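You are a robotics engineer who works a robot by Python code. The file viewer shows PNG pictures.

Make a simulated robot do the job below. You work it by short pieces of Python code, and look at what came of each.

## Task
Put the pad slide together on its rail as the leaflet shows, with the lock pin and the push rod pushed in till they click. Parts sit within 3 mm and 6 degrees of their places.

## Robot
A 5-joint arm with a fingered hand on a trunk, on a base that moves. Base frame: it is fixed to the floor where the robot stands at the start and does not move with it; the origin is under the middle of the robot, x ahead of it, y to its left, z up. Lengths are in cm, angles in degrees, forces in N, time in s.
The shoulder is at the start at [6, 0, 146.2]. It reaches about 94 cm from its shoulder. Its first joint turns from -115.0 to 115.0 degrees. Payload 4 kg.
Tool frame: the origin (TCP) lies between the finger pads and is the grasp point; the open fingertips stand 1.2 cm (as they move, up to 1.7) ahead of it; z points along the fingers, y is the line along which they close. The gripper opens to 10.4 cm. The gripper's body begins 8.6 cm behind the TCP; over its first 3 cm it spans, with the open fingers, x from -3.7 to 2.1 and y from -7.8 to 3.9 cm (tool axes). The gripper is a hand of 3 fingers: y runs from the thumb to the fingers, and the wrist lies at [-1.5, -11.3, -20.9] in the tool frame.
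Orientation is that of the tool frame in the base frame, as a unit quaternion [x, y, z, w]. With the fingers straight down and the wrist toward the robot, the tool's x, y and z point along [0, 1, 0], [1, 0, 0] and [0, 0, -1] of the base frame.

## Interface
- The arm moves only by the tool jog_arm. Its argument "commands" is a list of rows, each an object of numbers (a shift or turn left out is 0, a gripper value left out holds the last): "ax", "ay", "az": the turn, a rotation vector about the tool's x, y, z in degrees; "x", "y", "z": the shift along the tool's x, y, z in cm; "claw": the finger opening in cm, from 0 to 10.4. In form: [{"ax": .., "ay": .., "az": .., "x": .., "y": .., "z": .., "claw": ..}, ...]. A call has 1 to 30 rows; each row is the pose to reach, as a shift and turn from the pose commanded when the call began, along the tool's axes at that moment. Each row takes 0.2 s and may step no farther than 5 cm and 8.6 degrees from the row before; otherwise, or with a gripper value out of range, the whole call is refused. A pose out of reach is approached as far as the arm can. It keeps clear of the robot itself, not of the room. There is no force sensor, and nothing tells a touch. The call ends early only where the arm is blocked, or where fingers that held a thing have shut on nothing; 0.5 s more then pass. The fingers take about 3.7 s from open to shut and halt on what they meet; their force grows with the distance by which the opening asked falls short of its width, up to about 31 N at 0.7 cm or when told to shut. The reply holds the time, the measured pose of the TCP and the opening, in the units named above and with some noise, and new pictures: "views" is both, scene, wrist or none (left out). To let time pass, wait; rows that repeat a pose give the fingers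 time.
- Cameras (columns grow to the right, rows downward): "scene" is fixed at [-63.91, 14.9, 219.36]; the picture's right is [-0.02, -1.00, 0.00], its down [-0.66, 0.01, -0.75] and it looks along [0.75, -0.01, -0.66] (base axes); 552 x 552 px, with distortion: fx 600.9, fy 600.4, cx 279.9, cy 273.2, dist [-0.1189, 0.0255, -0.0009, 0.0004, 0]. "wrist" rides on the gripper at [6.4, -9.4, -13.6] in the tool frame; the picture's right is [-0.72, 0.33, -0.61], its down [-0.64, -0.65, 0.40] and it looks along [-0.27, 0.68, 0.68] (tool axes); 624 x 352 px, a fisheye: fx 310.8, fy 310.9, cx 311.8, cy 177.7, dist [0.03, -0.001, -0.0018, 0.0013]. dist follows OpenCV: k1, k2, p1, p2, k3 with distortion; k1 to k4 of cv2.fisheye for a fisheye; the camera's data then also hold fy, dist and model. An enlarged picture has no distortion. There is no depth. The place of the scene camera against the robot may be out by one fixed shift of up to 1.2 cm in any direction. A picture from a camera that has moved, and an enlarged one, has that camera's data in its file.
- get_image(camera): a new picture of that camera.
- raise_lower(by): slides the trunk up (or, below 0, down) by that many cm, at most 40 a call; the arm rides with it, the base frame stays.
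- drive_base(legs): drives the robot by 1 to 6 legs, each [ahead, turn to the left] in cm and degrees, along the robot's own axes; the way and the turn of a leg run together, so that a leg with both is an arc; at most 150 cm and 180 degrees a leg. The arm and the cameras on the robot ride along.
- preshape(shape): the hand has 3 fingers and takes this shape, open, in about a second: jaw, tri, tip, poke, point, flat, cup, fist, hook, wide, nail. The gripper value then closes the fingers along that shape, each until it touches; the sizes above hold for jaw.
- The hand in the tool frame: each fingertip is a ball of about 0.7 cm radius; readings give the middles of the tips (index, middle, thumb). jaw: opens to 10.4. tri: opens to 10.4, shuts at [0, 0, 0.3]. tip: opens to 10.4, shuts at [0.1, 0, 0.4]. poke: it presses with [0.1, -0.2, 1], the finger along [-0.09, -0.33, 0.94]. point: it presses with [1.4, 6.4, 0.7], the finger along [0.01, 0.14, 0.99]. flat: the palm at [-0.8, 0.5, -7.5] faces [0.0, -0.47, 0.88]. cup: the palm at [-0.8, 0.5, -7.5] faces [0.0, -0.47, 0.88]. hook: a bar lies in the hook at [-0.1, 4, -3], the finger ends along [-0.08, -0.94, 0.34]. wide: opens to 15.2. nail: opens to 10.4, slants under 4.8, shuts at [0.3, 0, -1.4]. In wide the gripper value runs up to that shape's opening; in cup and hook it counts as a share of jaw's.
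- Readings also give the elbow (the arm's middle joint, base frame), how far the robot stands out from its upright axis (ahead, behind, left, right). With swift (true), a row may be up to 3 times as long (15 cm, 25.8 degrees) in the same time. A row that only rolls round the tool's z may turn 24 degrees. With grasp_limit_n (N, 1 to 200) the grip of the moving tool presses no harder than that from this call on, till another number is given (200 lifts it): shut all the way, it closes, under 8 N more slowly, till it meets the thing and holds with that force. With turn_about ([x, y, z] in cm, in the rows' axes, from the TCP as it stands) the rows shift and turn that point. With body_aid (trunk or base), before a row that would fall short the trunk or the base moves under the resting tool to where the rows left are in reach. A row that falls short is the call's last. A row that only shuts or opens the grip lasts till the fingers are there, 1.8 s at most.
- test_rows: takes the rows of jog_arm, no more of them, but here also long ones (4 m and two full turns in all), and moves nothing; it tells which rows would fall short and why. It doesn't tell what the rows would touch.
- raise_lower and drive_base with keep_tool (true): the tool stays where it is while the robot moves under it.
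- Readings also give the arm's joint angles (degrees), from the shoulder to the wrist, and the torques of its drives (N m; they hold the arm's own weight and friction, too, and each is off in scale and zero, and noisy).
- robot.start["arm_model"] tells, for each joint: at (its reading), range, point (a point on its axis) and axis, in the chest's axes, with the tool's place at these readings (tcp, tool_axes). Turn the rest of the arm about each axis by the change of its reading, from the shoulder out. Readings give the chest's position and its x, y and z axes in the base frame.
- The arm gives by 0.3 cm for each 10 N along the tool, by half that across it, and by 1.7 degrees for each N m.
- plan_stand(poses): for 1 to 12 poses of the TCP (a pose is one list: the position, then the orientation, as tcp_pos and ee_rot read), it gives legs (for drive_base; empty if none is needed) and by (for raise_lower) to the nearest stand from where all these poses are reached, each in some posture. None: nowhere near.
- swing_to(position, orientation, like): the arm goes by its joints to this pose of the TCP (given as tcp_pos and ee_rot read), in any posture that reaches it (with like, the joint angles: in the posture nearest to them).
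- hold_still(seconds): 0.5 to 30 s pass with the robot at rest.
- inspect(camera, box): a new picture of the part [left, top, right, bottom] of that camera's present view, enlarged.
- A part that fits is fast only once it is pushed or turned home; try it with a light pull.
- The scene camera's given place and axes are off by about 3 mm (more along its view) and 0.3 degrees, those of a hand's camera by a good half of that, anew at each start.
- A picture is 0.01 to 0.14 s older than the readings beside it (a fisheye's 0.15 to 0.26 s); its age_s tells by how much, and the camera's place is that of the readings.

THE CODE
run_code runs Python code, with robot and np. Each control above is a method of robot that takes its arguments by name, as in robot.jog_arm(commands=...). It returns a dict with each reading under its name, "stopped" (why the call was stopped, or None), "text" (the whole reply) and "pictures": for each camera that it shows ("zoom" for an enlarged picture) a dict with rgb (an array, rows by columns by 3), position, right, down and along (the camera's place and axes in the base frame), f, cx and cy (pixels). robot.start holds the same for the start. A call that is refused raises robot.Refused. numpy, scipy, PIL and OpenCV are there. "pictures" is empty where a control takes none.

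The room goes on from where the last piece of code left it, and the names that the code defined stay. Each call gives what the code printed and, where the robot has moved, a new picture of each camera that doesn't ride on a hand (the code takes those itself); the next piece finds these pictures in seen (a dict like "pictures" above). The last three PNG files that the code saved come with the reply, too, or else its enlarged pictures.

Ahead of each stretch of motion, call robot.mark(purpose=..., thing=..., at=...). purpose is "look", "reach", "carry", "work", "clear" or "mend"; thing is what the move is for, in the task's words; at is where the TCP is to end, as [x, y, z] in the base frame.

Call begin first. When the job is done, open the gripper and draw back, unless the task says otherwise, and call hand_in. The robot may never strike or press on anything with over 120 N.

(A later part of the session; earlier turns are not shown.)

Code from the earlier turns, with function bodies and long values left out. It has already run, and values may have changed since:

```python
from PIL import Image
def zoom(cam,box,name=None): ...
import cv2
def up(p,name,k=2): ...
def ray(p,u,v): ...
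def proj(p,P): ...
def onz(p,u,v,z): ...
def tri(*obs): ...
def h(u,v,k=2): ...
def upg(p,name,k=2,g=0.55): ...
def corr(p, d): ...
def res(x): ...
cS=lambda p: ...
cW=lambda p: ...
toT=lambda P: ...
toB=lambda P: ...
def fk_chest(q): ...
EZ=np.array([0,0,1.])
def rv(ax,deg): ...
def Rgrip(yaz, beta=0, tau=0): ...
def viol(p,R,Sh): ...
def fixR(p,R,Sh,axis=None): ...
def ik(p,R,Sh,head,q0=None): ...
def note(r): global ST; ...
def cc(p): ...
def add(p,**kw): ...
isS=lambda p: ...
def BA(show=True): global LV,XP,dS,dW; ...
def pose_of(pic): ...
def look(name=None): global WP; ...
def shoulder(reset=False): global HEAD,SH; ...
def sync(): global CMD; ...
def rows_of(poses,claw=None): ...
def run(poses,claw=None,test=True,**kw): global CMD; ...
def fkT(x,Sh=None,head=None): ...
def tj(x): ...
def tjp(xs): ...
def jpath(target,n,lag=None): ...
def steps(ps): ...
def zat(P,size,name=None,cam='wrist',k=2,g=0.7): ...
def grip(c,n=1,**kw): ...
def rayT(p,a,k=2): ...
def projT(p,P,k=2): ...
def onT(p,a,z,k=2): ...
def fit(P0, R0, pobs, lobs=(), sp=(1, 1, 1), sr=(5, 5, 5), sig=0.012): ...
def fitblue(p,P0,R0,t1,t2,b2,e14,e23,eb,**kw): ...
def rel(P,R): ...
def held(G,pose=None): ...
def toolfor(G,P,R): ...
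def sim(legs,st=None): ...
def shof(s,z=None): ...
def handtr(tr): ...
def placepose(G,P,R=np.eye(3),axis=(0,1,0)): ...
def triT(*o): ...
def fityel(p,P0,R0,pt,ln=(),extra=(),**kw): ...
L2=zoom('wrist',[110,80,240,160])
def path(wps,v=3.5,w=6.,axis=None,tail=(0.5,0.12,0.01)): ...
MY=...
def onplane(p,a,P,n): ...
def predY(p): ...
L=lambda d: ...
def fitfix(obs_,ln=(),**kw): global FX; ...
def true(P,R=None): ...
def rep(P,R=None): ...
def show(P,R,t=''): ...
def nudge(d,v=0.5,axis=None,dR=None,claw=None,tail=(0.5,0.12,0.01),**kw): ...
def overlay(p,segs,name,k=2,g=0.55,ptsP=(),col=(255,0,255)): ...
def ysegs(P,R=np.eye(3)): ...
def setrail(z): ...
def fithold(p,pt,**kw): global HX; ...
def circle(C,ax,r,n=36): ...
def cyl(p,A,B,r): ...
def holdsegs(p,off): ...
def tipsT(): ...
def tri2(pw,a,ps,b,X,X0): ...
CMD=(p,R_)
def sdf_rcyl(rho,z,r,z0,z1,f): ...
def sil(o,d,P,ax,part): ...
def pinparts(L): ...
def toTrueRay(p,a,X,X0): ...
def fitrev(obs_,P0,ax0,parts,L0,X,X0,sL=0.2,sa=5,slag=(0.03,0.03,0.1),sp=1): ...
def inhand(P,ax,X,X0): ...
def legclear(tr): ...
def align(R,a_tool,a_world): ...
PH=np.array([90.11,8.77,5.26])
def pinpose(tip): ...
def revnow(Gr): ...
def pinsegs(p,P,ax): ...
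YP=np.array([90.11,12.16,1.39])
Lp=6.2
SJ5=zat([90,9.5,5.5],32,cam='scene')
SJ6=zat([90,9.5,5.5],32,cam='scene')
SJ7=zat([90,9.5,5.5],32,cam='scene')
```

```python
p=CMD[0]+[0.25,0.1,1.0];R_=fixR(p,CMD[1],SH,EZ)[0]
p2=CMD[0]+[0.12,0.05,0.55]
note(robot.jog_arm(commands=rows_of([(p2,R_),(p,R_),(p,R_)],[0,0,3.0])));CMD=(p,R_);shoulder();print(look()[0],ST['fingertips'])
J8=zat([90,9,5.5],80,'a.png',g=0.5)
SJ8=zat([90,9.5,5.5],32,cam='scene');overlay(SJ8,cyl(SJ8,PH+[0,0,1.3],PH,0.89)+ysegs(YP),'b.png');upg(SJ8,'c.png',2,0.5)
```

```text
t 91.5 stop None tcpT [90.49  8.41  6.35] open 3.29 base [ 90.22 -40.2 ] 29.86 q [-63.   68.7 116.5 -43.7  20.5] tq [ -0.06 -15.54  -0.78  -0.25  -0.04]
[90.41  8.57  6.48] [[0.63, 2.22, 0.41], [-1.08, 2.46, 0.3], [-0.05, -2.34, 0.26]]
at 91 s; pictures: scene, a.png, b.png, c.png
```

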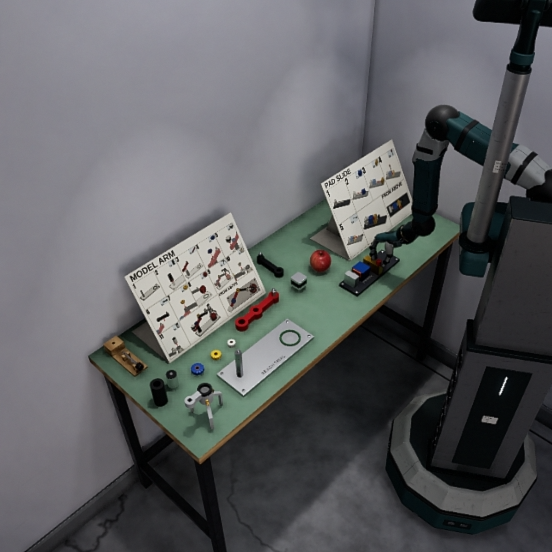

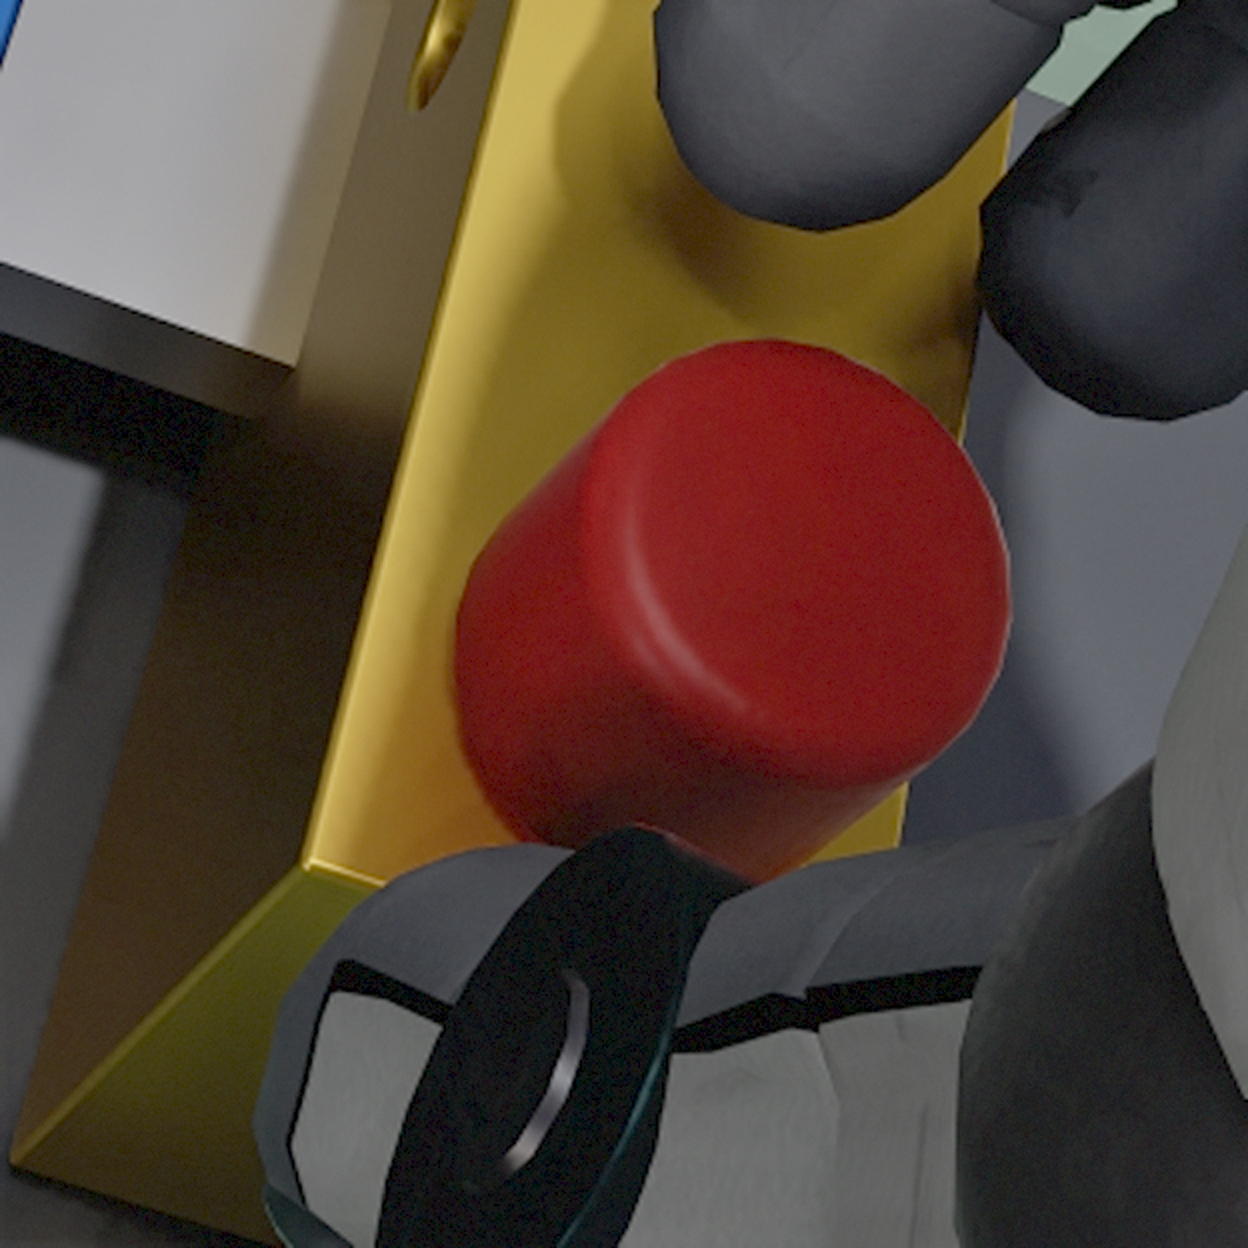

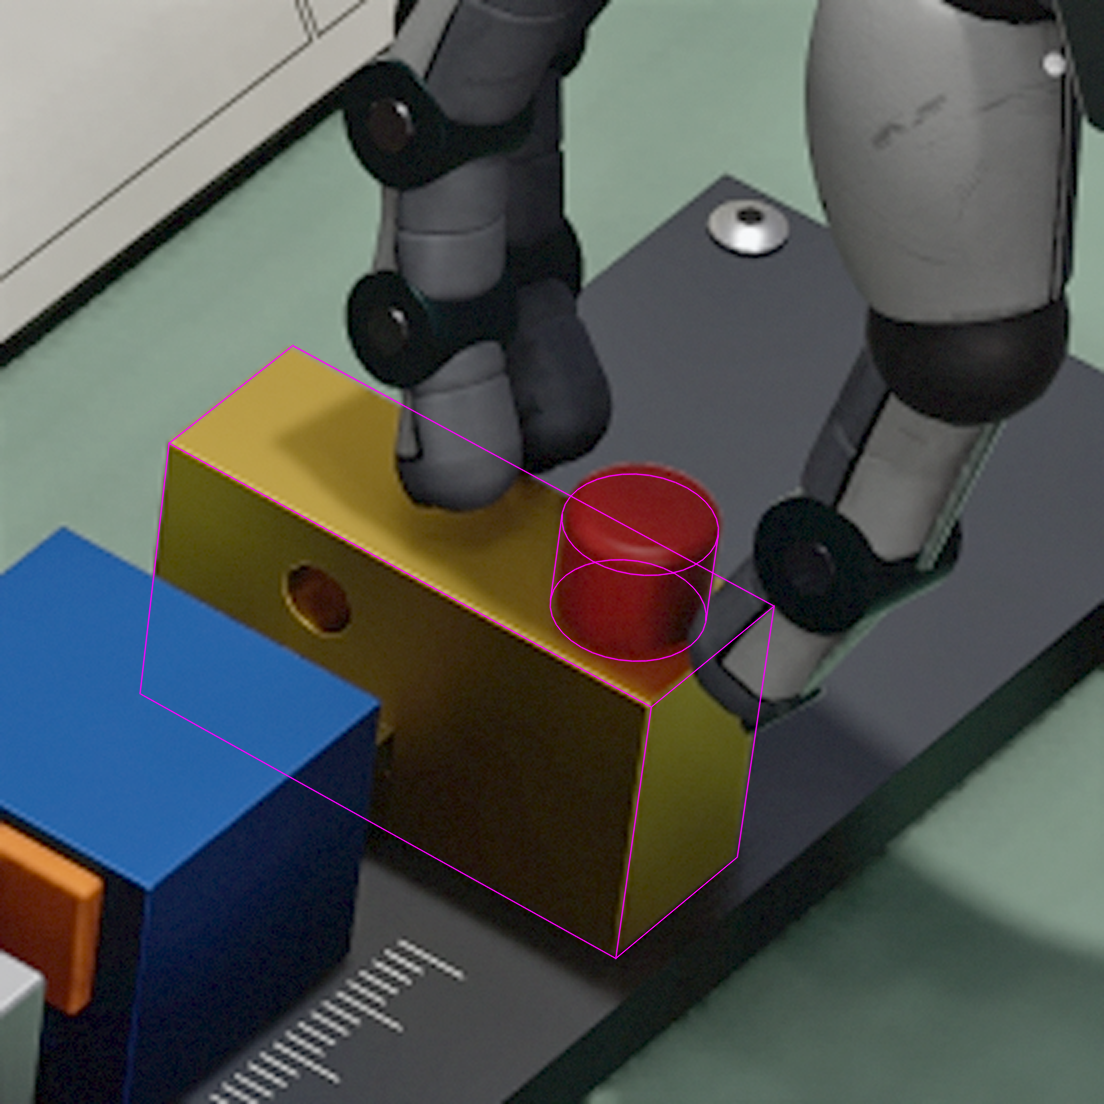

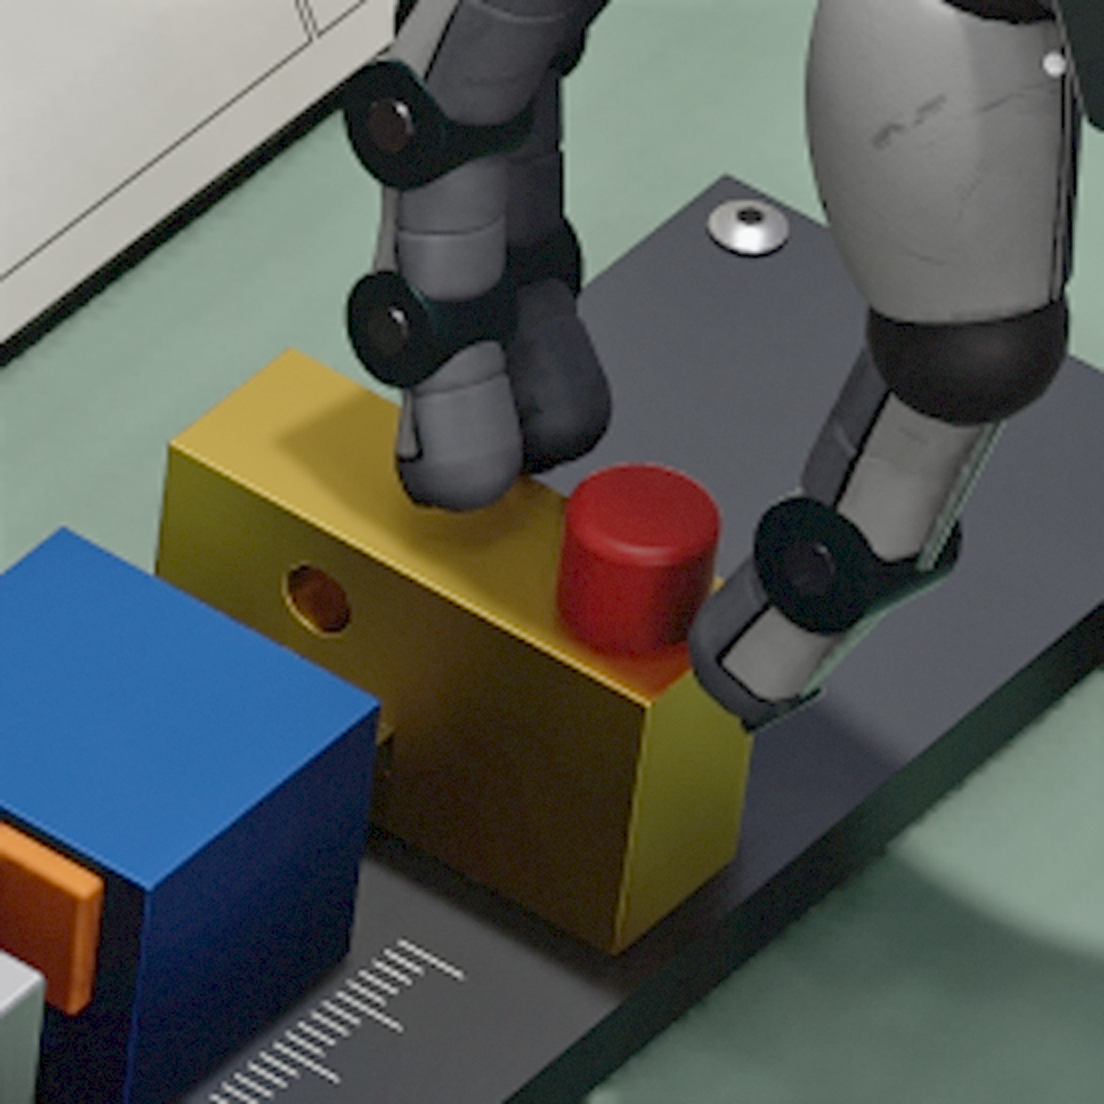

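```python
P3=np.array([YP+MY['tr'],YP+MY['trb'],YP+MY['tlb'],YP+MY['tl'],YP+MY['br'],YP+MY['brb'],[82.98,9.88,5.26],[87.36,9.88,5.26],[87.36,14.43,5.26],[82.98,14.43,5.26],[82.98,9.88,1.39],[87.36,9.88,1.39],[76.63,7.17,1.29],[78.34,9.88,5.26],[78.34,14.42,5.26],[78.34,9.88,1.29]])
p2=np.array([(765,661),(884,669),(1010,486),(895,473),(809,832),(927,835),(487,573),(727,592),(815,464),(579,439),(540,756),(775,765),(105,828),(201,551),(302,409),(271,747)],float)
Xc=P3-PH;A_=[];b_=[]
for X,(u,v) in zip(Xc,p2):
    A_.append([*X,1,0,0,0,0,*(-u*X)]);b_.append(u);A_.append([0,0,0,0,*X,1,*(-v*X)]);b_.append(v)
m=np.r_[np.linalg.lstsq(np.array(A_),np.array(b_),rcond=None)[0],1].reshape(3,4)
def pl(X):
    q=np.c_[np.atleast_2d(X)-PH,np.ones(len(np.atleast_2d(X)))]@m.T;return q[:,:2]/q[:,2:]
print(np.abs(pl(P3)-p2).max())
im=cv2.resize((255*(L2['rgb']/255.)**.7).astype(np.uint8),None,fx=8,fy=8,interpolation=cv2.INTER_CUBIC)
for A,B in circle(PH,EZ,.89)+circle(PH+[0,0,1.3],EZ,.89)+circle([91.3,12.16,4.19],[1,0,0],.44):
    a,b=(pl([A,B])+.5)*4-.5;cv2.line(im,tuple(a.round().astype(int)),tuple(b.round().astype(int)),(0,255,255),1,cv2.LINE_AA)
Image.fromarray(im[2050:2850,2950:4100]).save('a.png')
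PYa,RYa=fit(YP+[0.2,0,0],np.eye(3),[(J8,(306,864),MY['tr']),(J8,(10,1162),MY['br'])],[(J8,(513,0),MY['tl'],MY['tr']),(J8,(1014,105),MY['tlb'],MY['trb']),(J8,(898,845),MY['tlb'],MY['trb'])],sr=(.5,.5,.7))
Pp3,axp3,L_=fitrev([(J8,'h',[(454,660),(470,575),(530,510),(600,425),(680,358),(770,339),(860,365),(950,450),(1005,560),(1002,665),(935,760),(850,830),(470,760),(520,836)]),
 (SJ8,'h',[(638,464),(600,470),(685,476),(715,505),(572,497),(562,550),(556,600),(575,637),(630,654),(670,648),(716,565)])],PH+[0,0,1.4],[0,0,-1],pinparts,Lp,(PYa,RYa),YP,sL=0.1,slag=(.02,.02,.02),sp=0.3,sa=0.7)
```

```text
1.6445739036319083
fit [90.17 12.27  1.3 ] rpy [-0.12  0.13 -0.03] maxres 0.5 sd [0.03 0.03 0.08 0.24 0.22 0.2 ]
P [90.09  8.63  6.88] ax [-0.001, -0.01, -1.0] L 6.2 tip [90.08  8.57  0.68] lag [-0.06  0.03 -0.05] res 3.7 sd [0.02 0.02 0.03 0.49 0.66 0.1 ]
at 91 s; pictures: a.png
```

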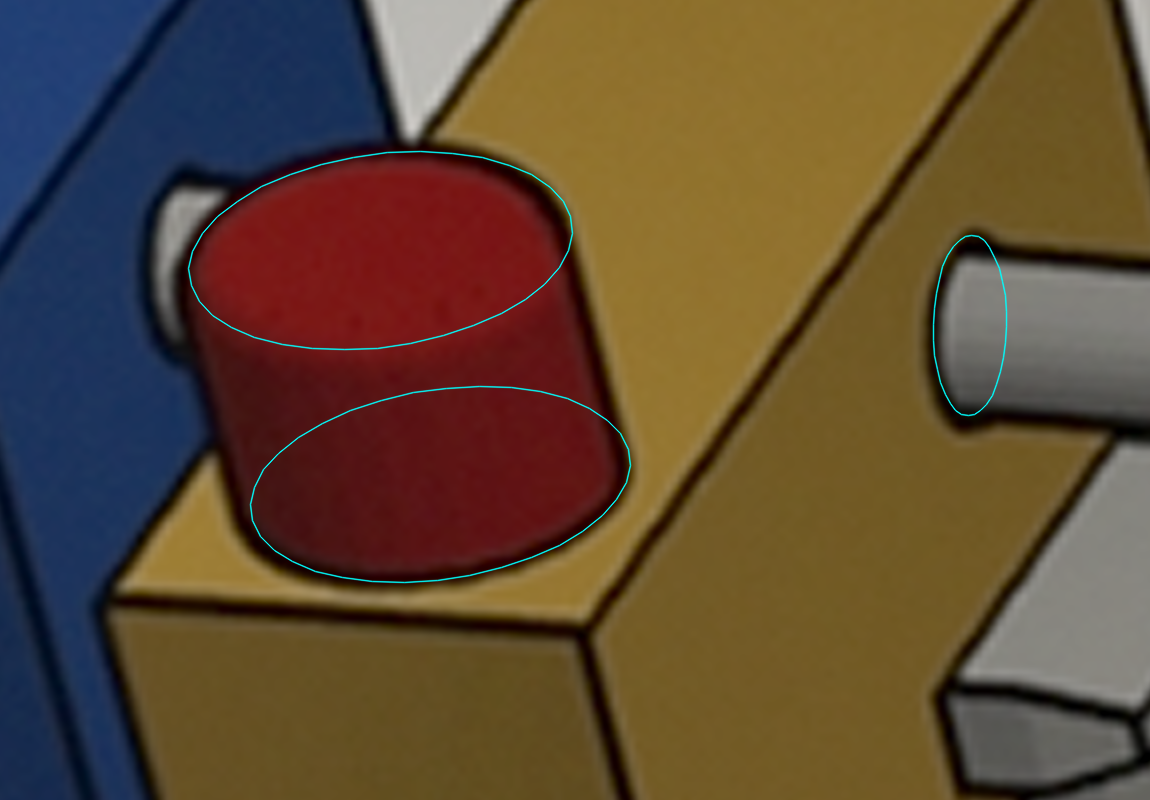

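```python
tt=(tipsT()-PYa)@RYa+YP;print(tt)
d=np.array([90.12,8.85,7.85])-tt[2];print(d)
robot.mark(purpose='work',thing='press the lock pin till it clicks',at=toB(CMD[0]+d-[0,0,0.5]).round(1).tolist())
p0,Rc=CMD
run(path([(p0+[0,0.1,1.3],Rc),(p0+[d[0]*.45,d[1]*.45,d[2]+0.35],Rc),(p0+d+[0,0,0.15],Rc)],v=1.0,axis=EZ))
J9=zat([90,9,5.5],110,'a.png',g=0.5)
SJ9=zat([90,9.5,5.5],32,cam='scene');overlay(SJ9,cyl(SJ9,PH+[0,0,1.3],PH,0.89)+[(PH,PH+[0,0,4])],'b.png',ptsP=(tipsT()-PYa)@RYa+YP);print((tipsT()-PYa)@RYa+YP)
```

```text
[[89.98 11.06  6.33]
 [91.68 10.9   6.06]
 [89.6   6.46  6.34]]
[0.52 2.39 1.51]
t 93.1 stop None tcpT [90.89 10.85  7.97] open 3.12 base [ 90.22 -40.2 ] 29.86 q [-62.4  66.1 114.6 -39.   20.8] tq [  0.01 -17.47  -1.78  -0.76  -0.13]
rows 7 meas [90.8  11.01  8.02] err [-0.07  0.14  0.08] [0.11 0.1  0.1 ]
[[90.4  13.5   7.87]
 [92.05 13.08  7.51]
 [89.97  8.9   7.91]]
at 93 s; pictures: scene, a.png, b.png
```

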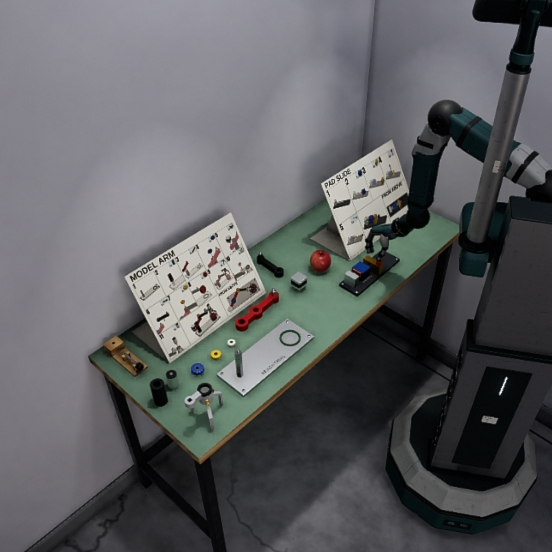

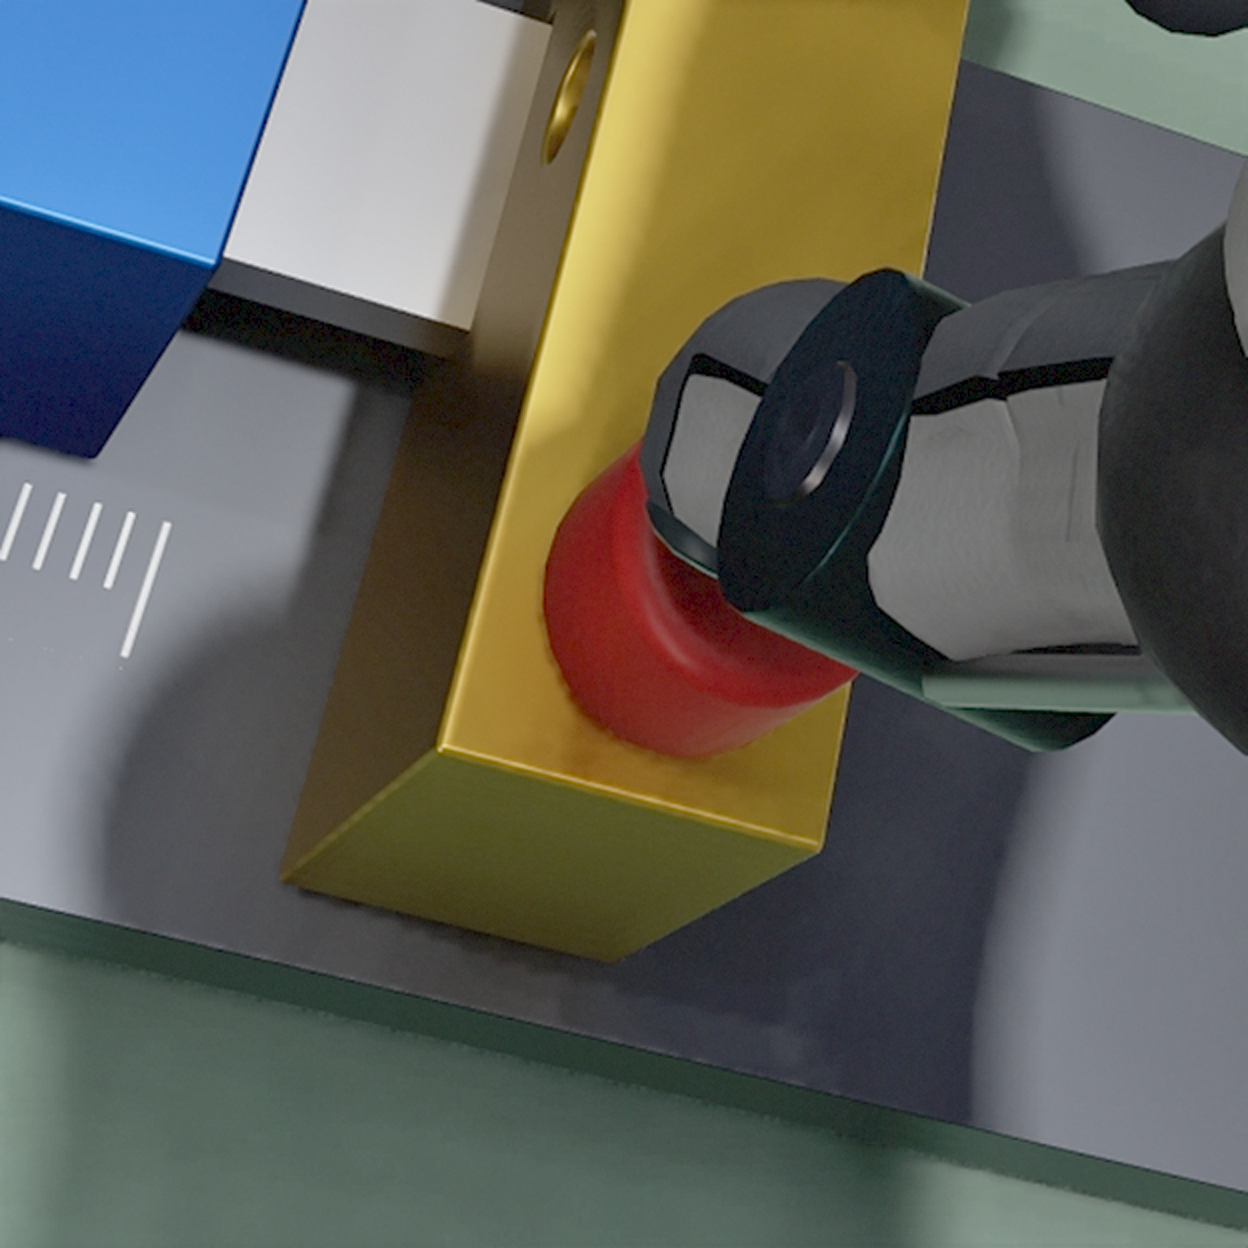

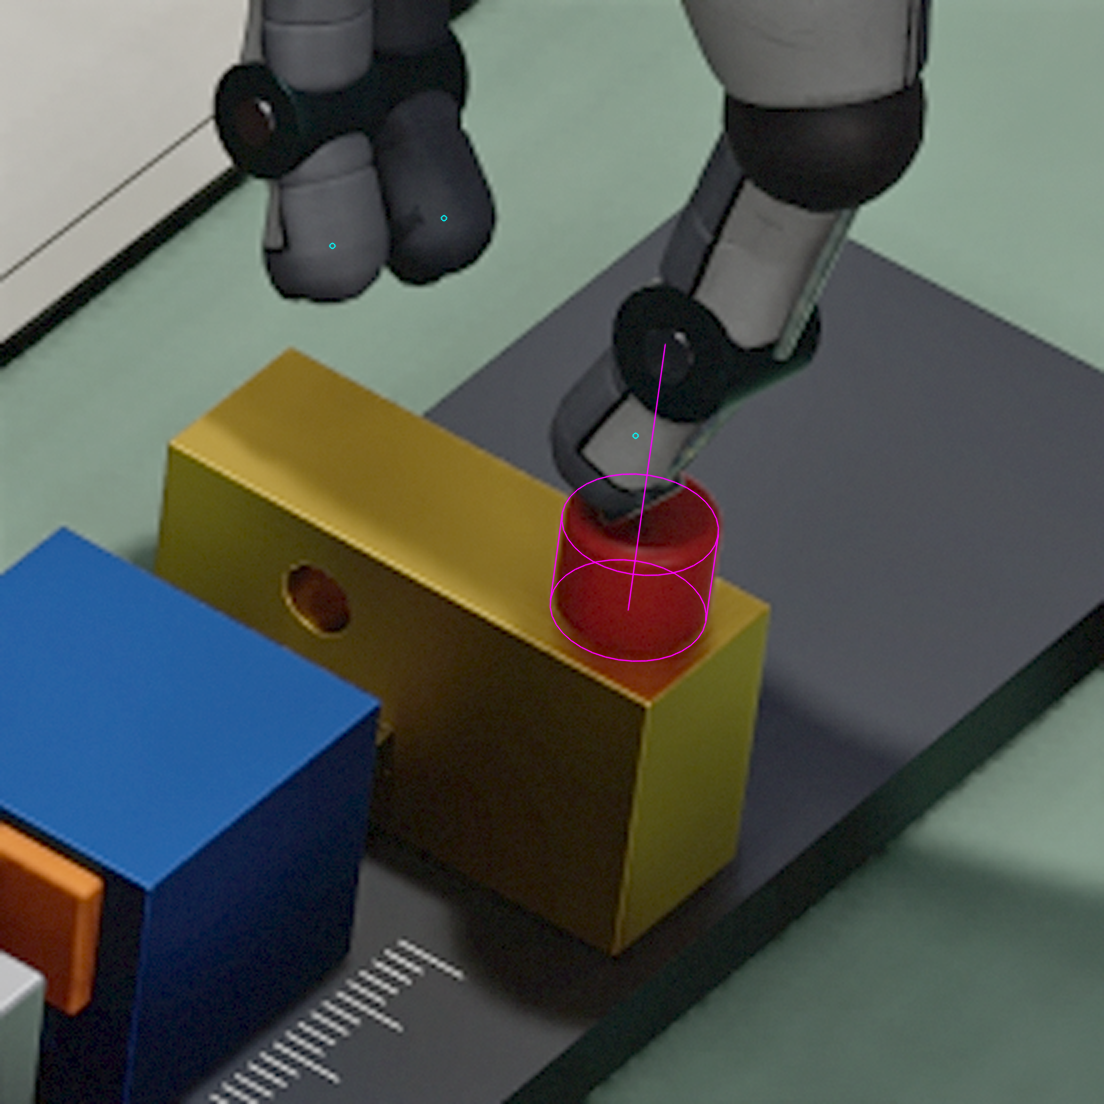

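```python
p0,Rc=CMD
run(path([(p0+[0.12,-0.22,-0.3],Rc),(p0+[-0.05,-0.4,-1.75],Rc)],v=0.4,axis=EZ,tail=(0.6,0.1,0.01)))
print(ST['fingertips'])
J10=zat([90,9,5.5],110,'a.png',g=0.5)
SJ10=zat([90,9.5,5.5],32,cam='scene');overlay(SJ10,cyl(SJ10,PH+[0,0,1.3],PH,0.89)+ysegs(YP),'b.png')
```

```text
t 95.0 stop None tcpT [90.51 10.67  7.57] open 3.13 base [ 90.22 -40.2 ] 29.86 q [-62.7  66.7 113.8 -38.   21. ] tq [-1.36 -2.54  1.79  2.44 -0.51]
rows 8 meas [90.65 10.6   7.62] err [-0.18  0.14  1.43] [-0.56  0.19 -0.17]
[[0.63, 2.22, 0.41], [-1.11, 2.22, 0.39], [-0.13, -2.19, 0.27]]
at 95 s; pictures: scene, a.png, b.png
```

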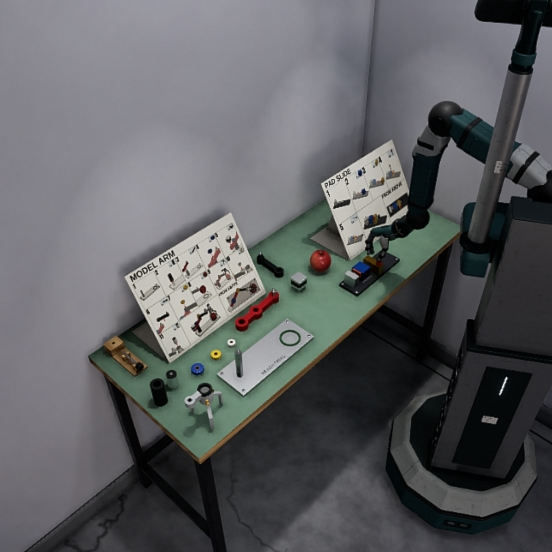

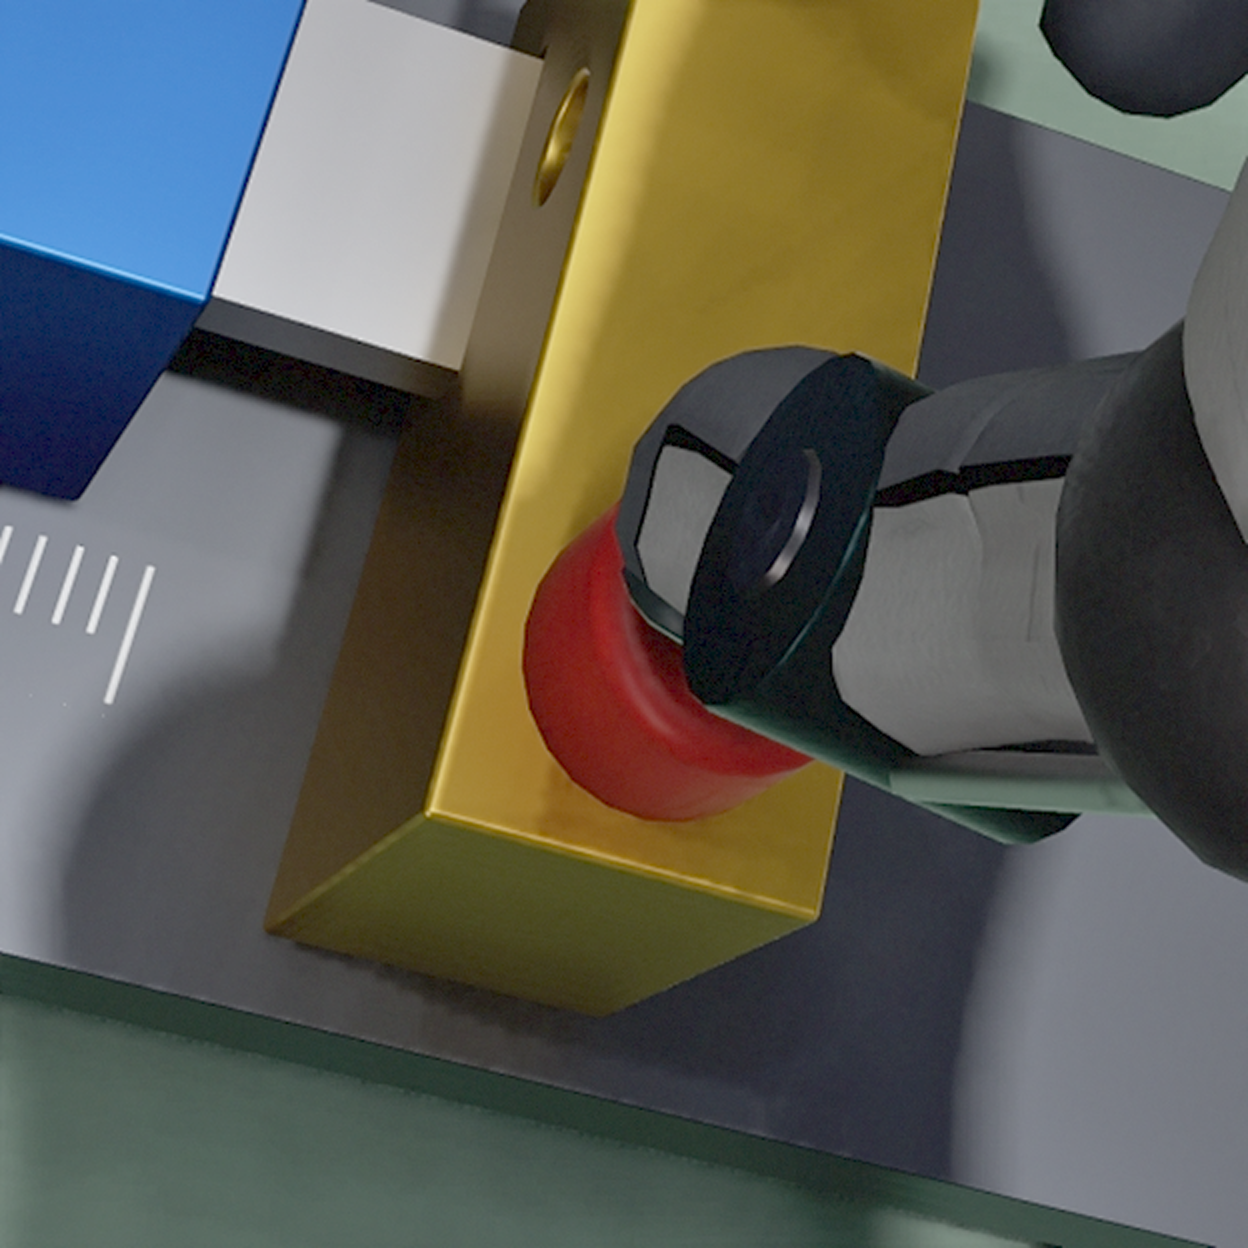

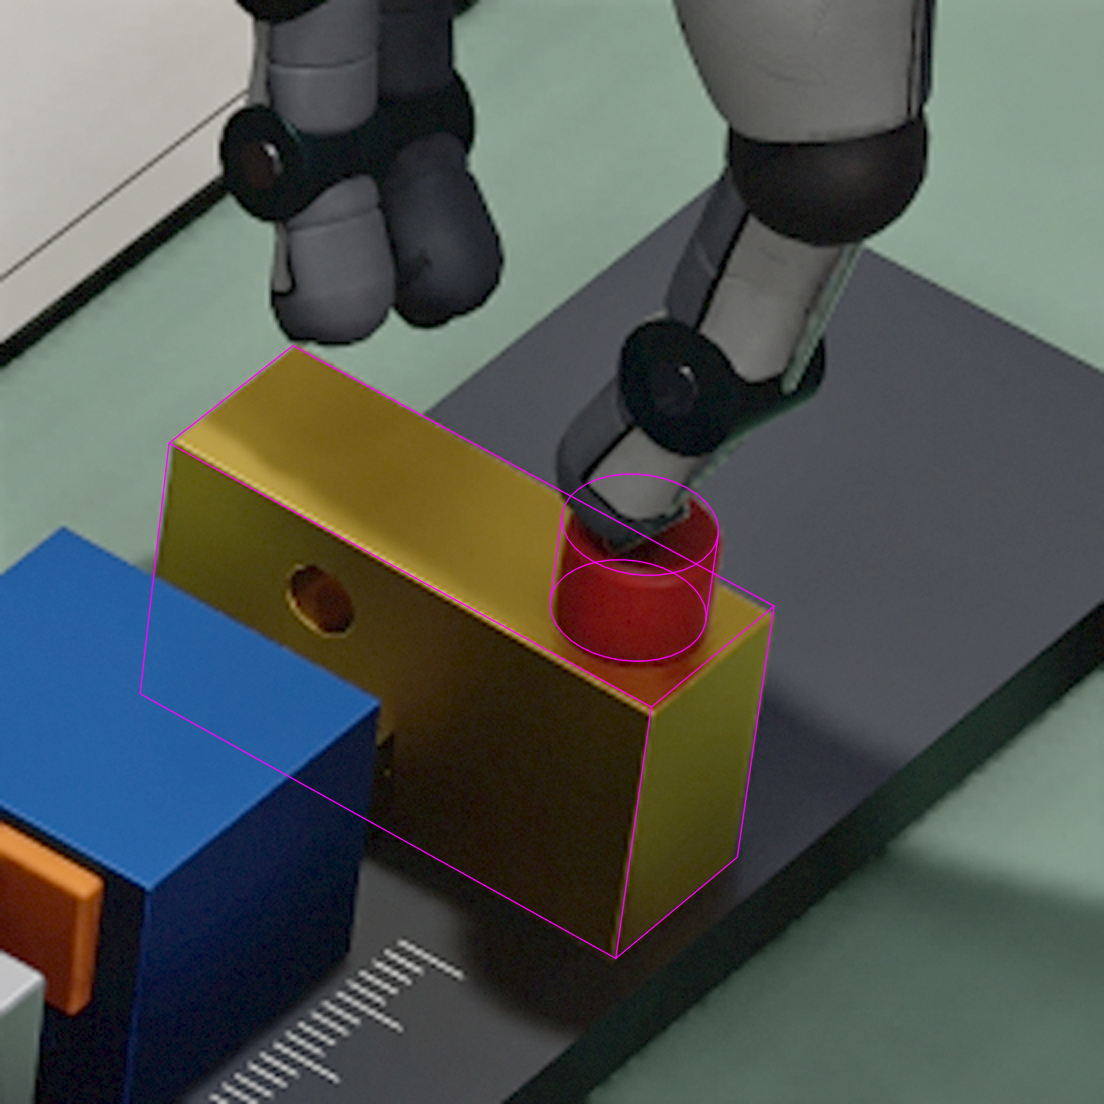

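```python
p0,Rc=CMD
pgp=np.array([90.33,8.5,6.52])
robot.mark(purpose='work',thing='light test pull on the lock pin',at=toB(pgp+[0,0,.3]).round(1).tolist())
run(path([(np.array([90.9,10.5,7.9]),Rc),(np.array([90.6,9.4,8.2]),Rc),(pgp+[0,0,1.0],Rc),(pgp,Rc)],v=1.0,axis=EZ))
J11=zat([90,9,5.5],110,'a.png',g=0.5)
SJ11=zat([90,9.5,5.5],32,cam='scene');overlay(SJ11,cyl(SJ11,PH+[0,0,1.3],PH,0.89)+ysegs(YP),'b.png')
def redtop(p):
    im=p['rgb'].astype(float);r=(im[...,0]-im[...,1])/(im.sum(2)+30);c=r[200:280,310:328].mean(1);i=np.argmax(c>0.25);return 200+i-(c[i]-.25)/(c[i]-c[i-1])
print([round(redtop(p),2) for p in (SJ5,SJ6,SJ8,SJ11)])
```

```text
t 96.9 stop None tcpT [90.33  8.66  6.51] open 3.16 base [ 90.22 -40.2 ] 29.86 q [-63.3  68.4 116.5 -42.9  21. ] tq [ -0.09 -17.03  -1.07  -0.57  -0.14]
rows 8 meas [90.33  8.74  6.5 ] err [-0.    0.24 -0.02] [ 0.08  0.19 -0.19]
[np.float64(218.88), np.float64(228.88), np.float64(231.88), np.float64(240.18)]
at 97 s; pictures: scene, a.png, b.png
```

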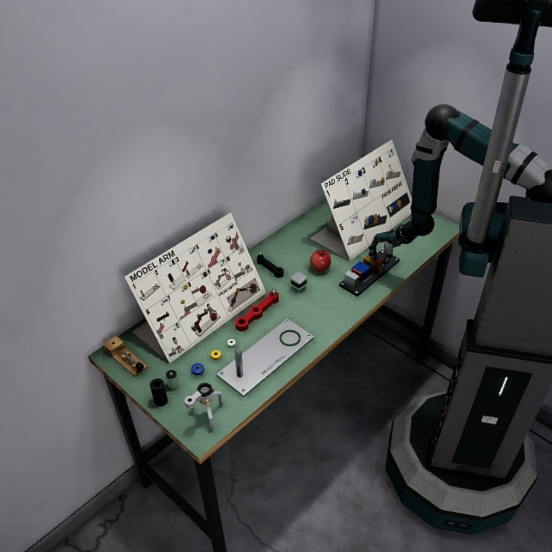

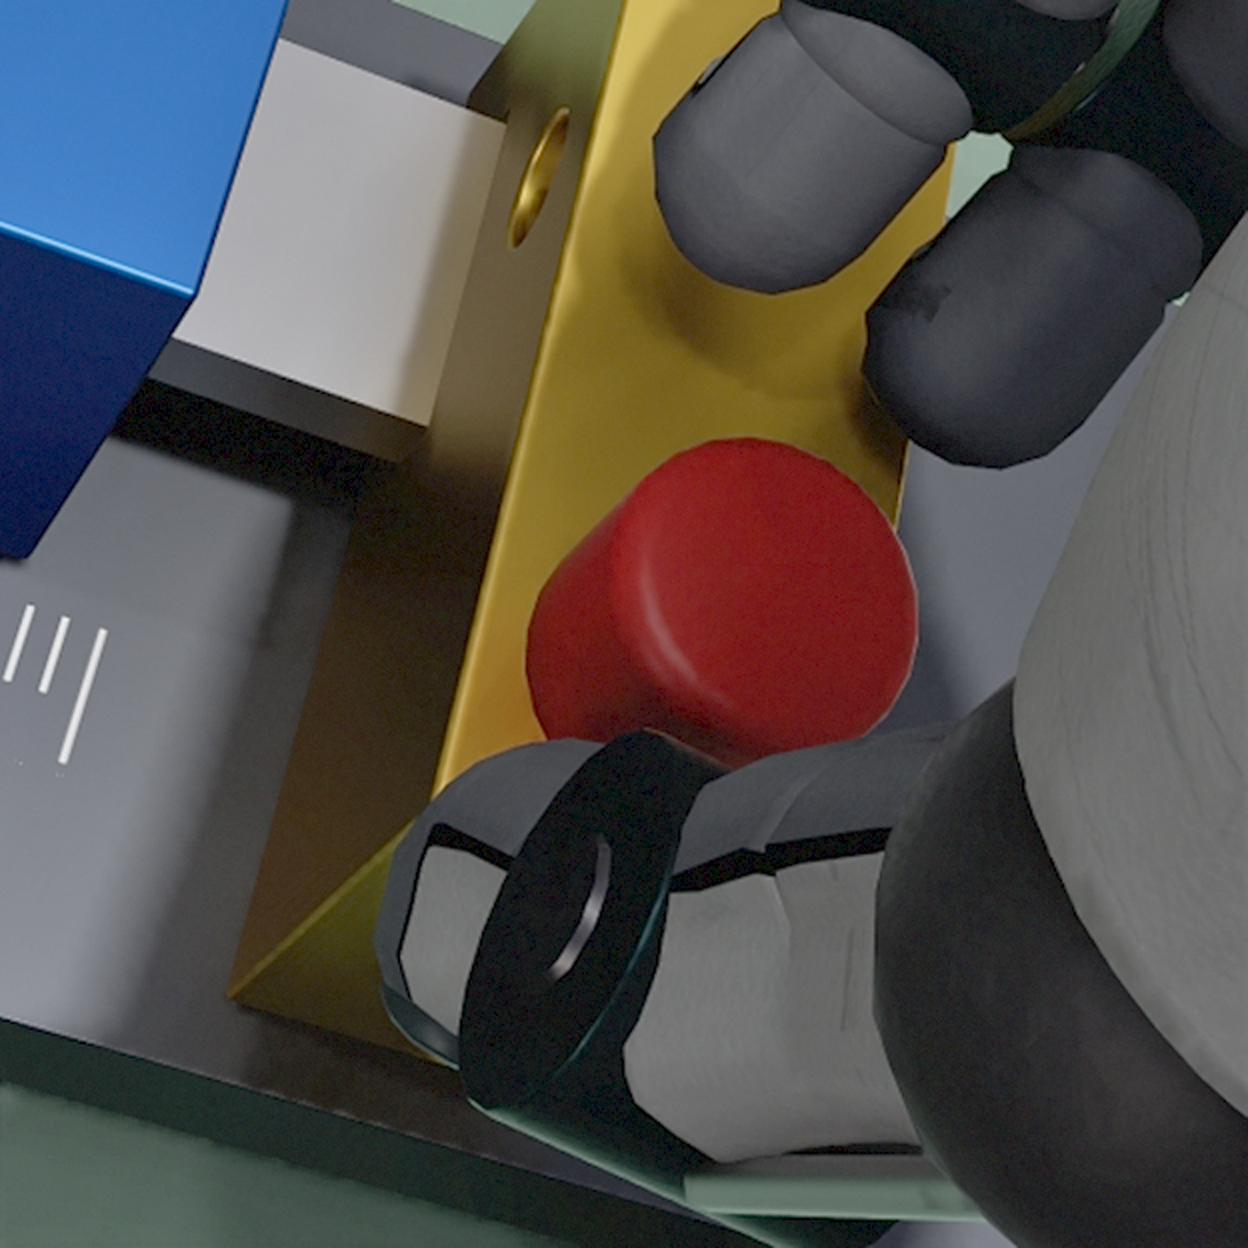

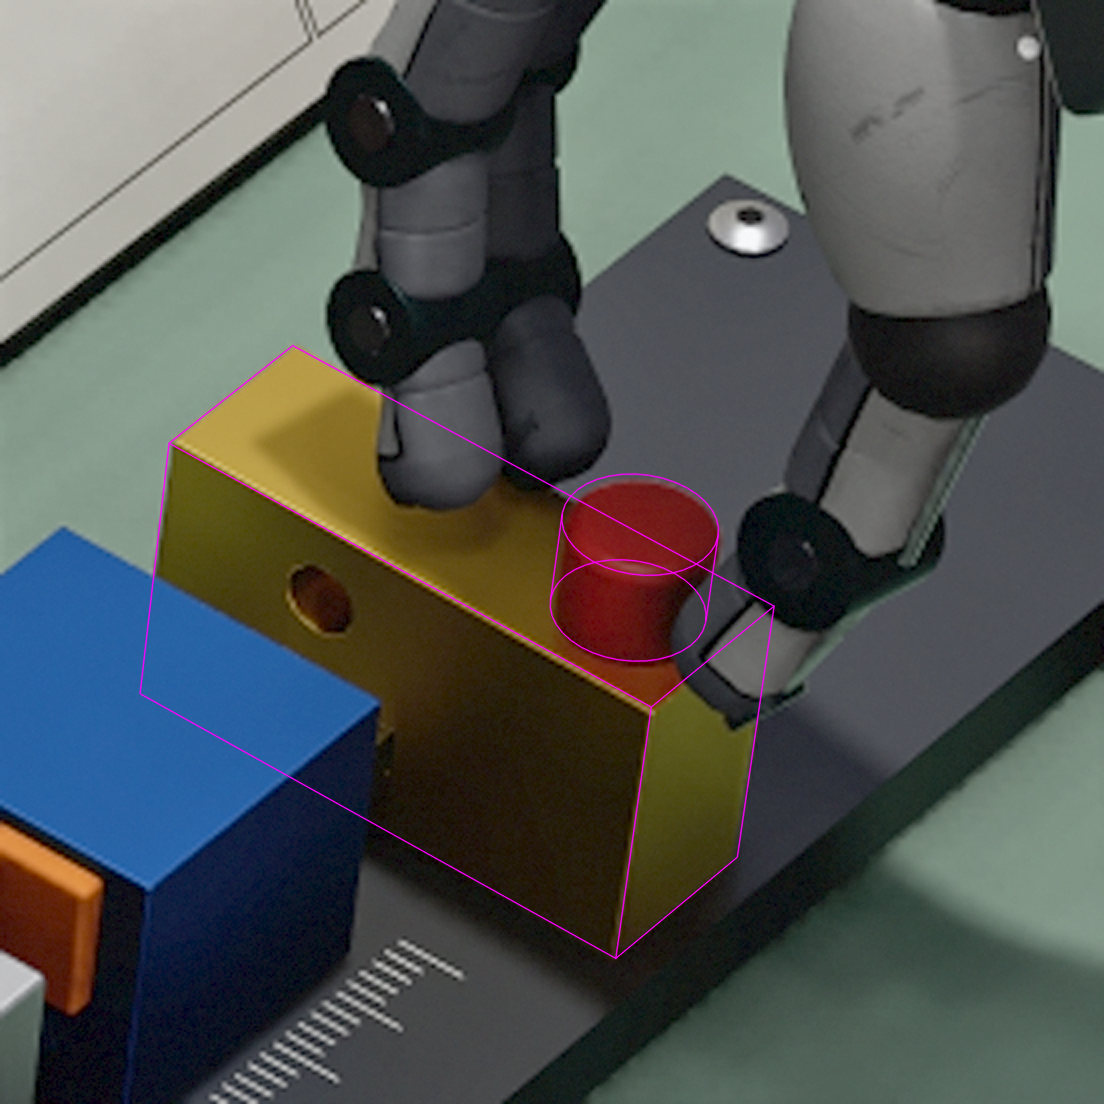

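```python
p=CMD[0]+[0.08,-0.15,0.0];R_=fixR(p,CMD[1],SH,EZ)[0]
note(robot.jog_arm(commands=rows_of([(p,R_),(p,R_)],[2.6,0]),grasp_limit_n=9));CMD=(p,R_);shoulder();print(look()[0],ST['fingertips'])
nudge([0,0,0.38],v=0.2,axis=EZ,tail=(0.6,0.05))
SJ12=zat([90,9.5,5.5],32,cam='scene');overlay(SJ12,cyl(SJ12,PH+[0,0,1.3],PH,0.89)+ysegs(YP),'b.png')
print(ST['fingertips'],[round(redtop(p),2) for p in (SJ8,SJ11,SJ12)])
```

```text
t 98.4 stop None tcpT [90.32  8.31  6.59] open 1.8 base [ 90.21 -40.19] 29.86 q [-63.1  68.3 116.9 -43.2  20.9] tq [  0.63 -18.31  -3.02  -1.32  -0.05]
[90.33  8.37  6.6 ] [[0.64, 1.37, 0.34], [-1.08, 1.31, 0.31], [0.1, -1.36, 0.23]]
t 99.4 stop None tcpT [90.25  8.44  6.63] open 1.44 base [ 90.22 -40.2 ] 29.86 q [-63.2  67.9 117.1 -43.1  21. ] tq [ -0.66 -19.23  -2.61  -1.41   0.03]
rows 4 meas [90.4   8.4   6.76] err [-0.01  0.05 -0.14] [-0.21  0.13 -0.09]
[[0.64, 1.37, 0.34], [-1.1, 1.19, 0.25], [0.03, -1.44, 0.27]] [np.float64(231.88), np.float64(240.18), np.float64(236.06)]
at 99 s; pictures: scene, b.png
```

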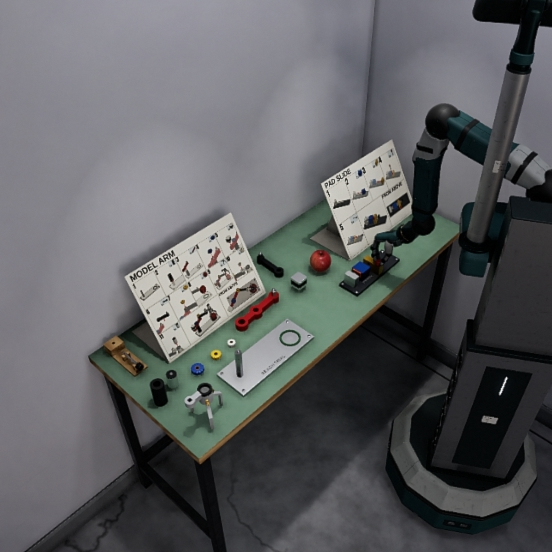

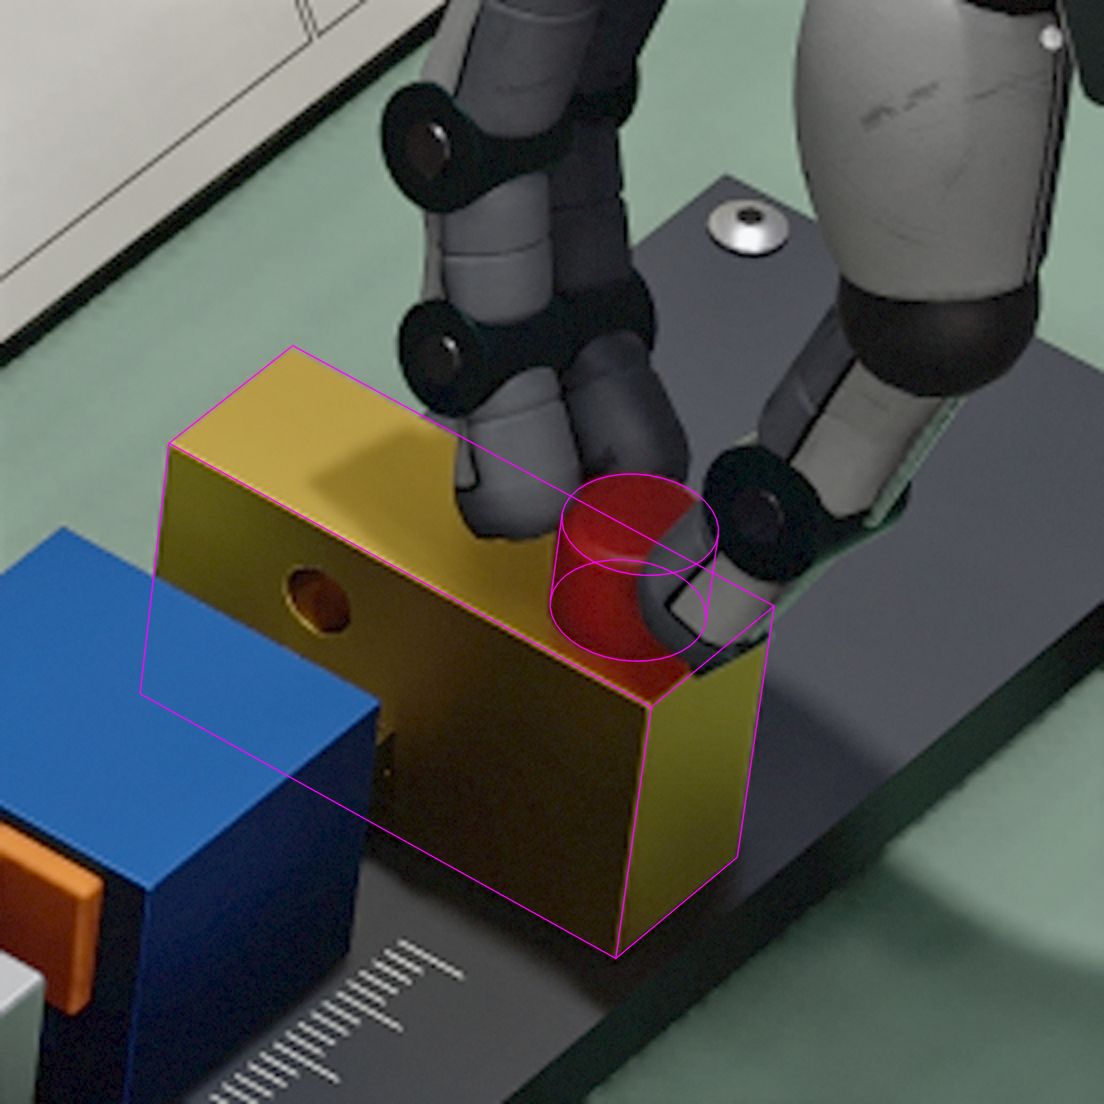

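```python
nudge([0,0,0.18],v=0.3,axis=EZ,tail=(0.3,0.01))
SJ13=zat([90,9.5,5.5],32,cam='scene');overlay(SJ13,cyl(SJ13,PH+[0,0,1.3],PH,0.89)+ysegs(YP),'b.png')
print(ST['fingertips'],[round(redtop(p),2) for p in (SJ8,SJ11,SJ12,SJ13)])
```

```text
t 100.1 stop None tcpT [90.28  8.35  6.94] open 1.36 base [ 90.22 -40.2 ] 29.86 q [-63.2  67.6 117.4 -43.2  21. ] tq [  0.37 -20.48  -2.47  -1.6    0.02]
rows 3 meas [90.24  8.32  7.1 ] err [-0.17 -0.03  0.02] [-0.12  0.17 -0.17]
[[0.55, 1.21, 0.31], [-1.1, 1.19, 0.25], [0.03, -1.44, 0.27]] [np.float64(231.88), np.float64(240.18), np.float64(236.06), np.float64(235.08)]
at 100 s; pictures: scene, b.png
```

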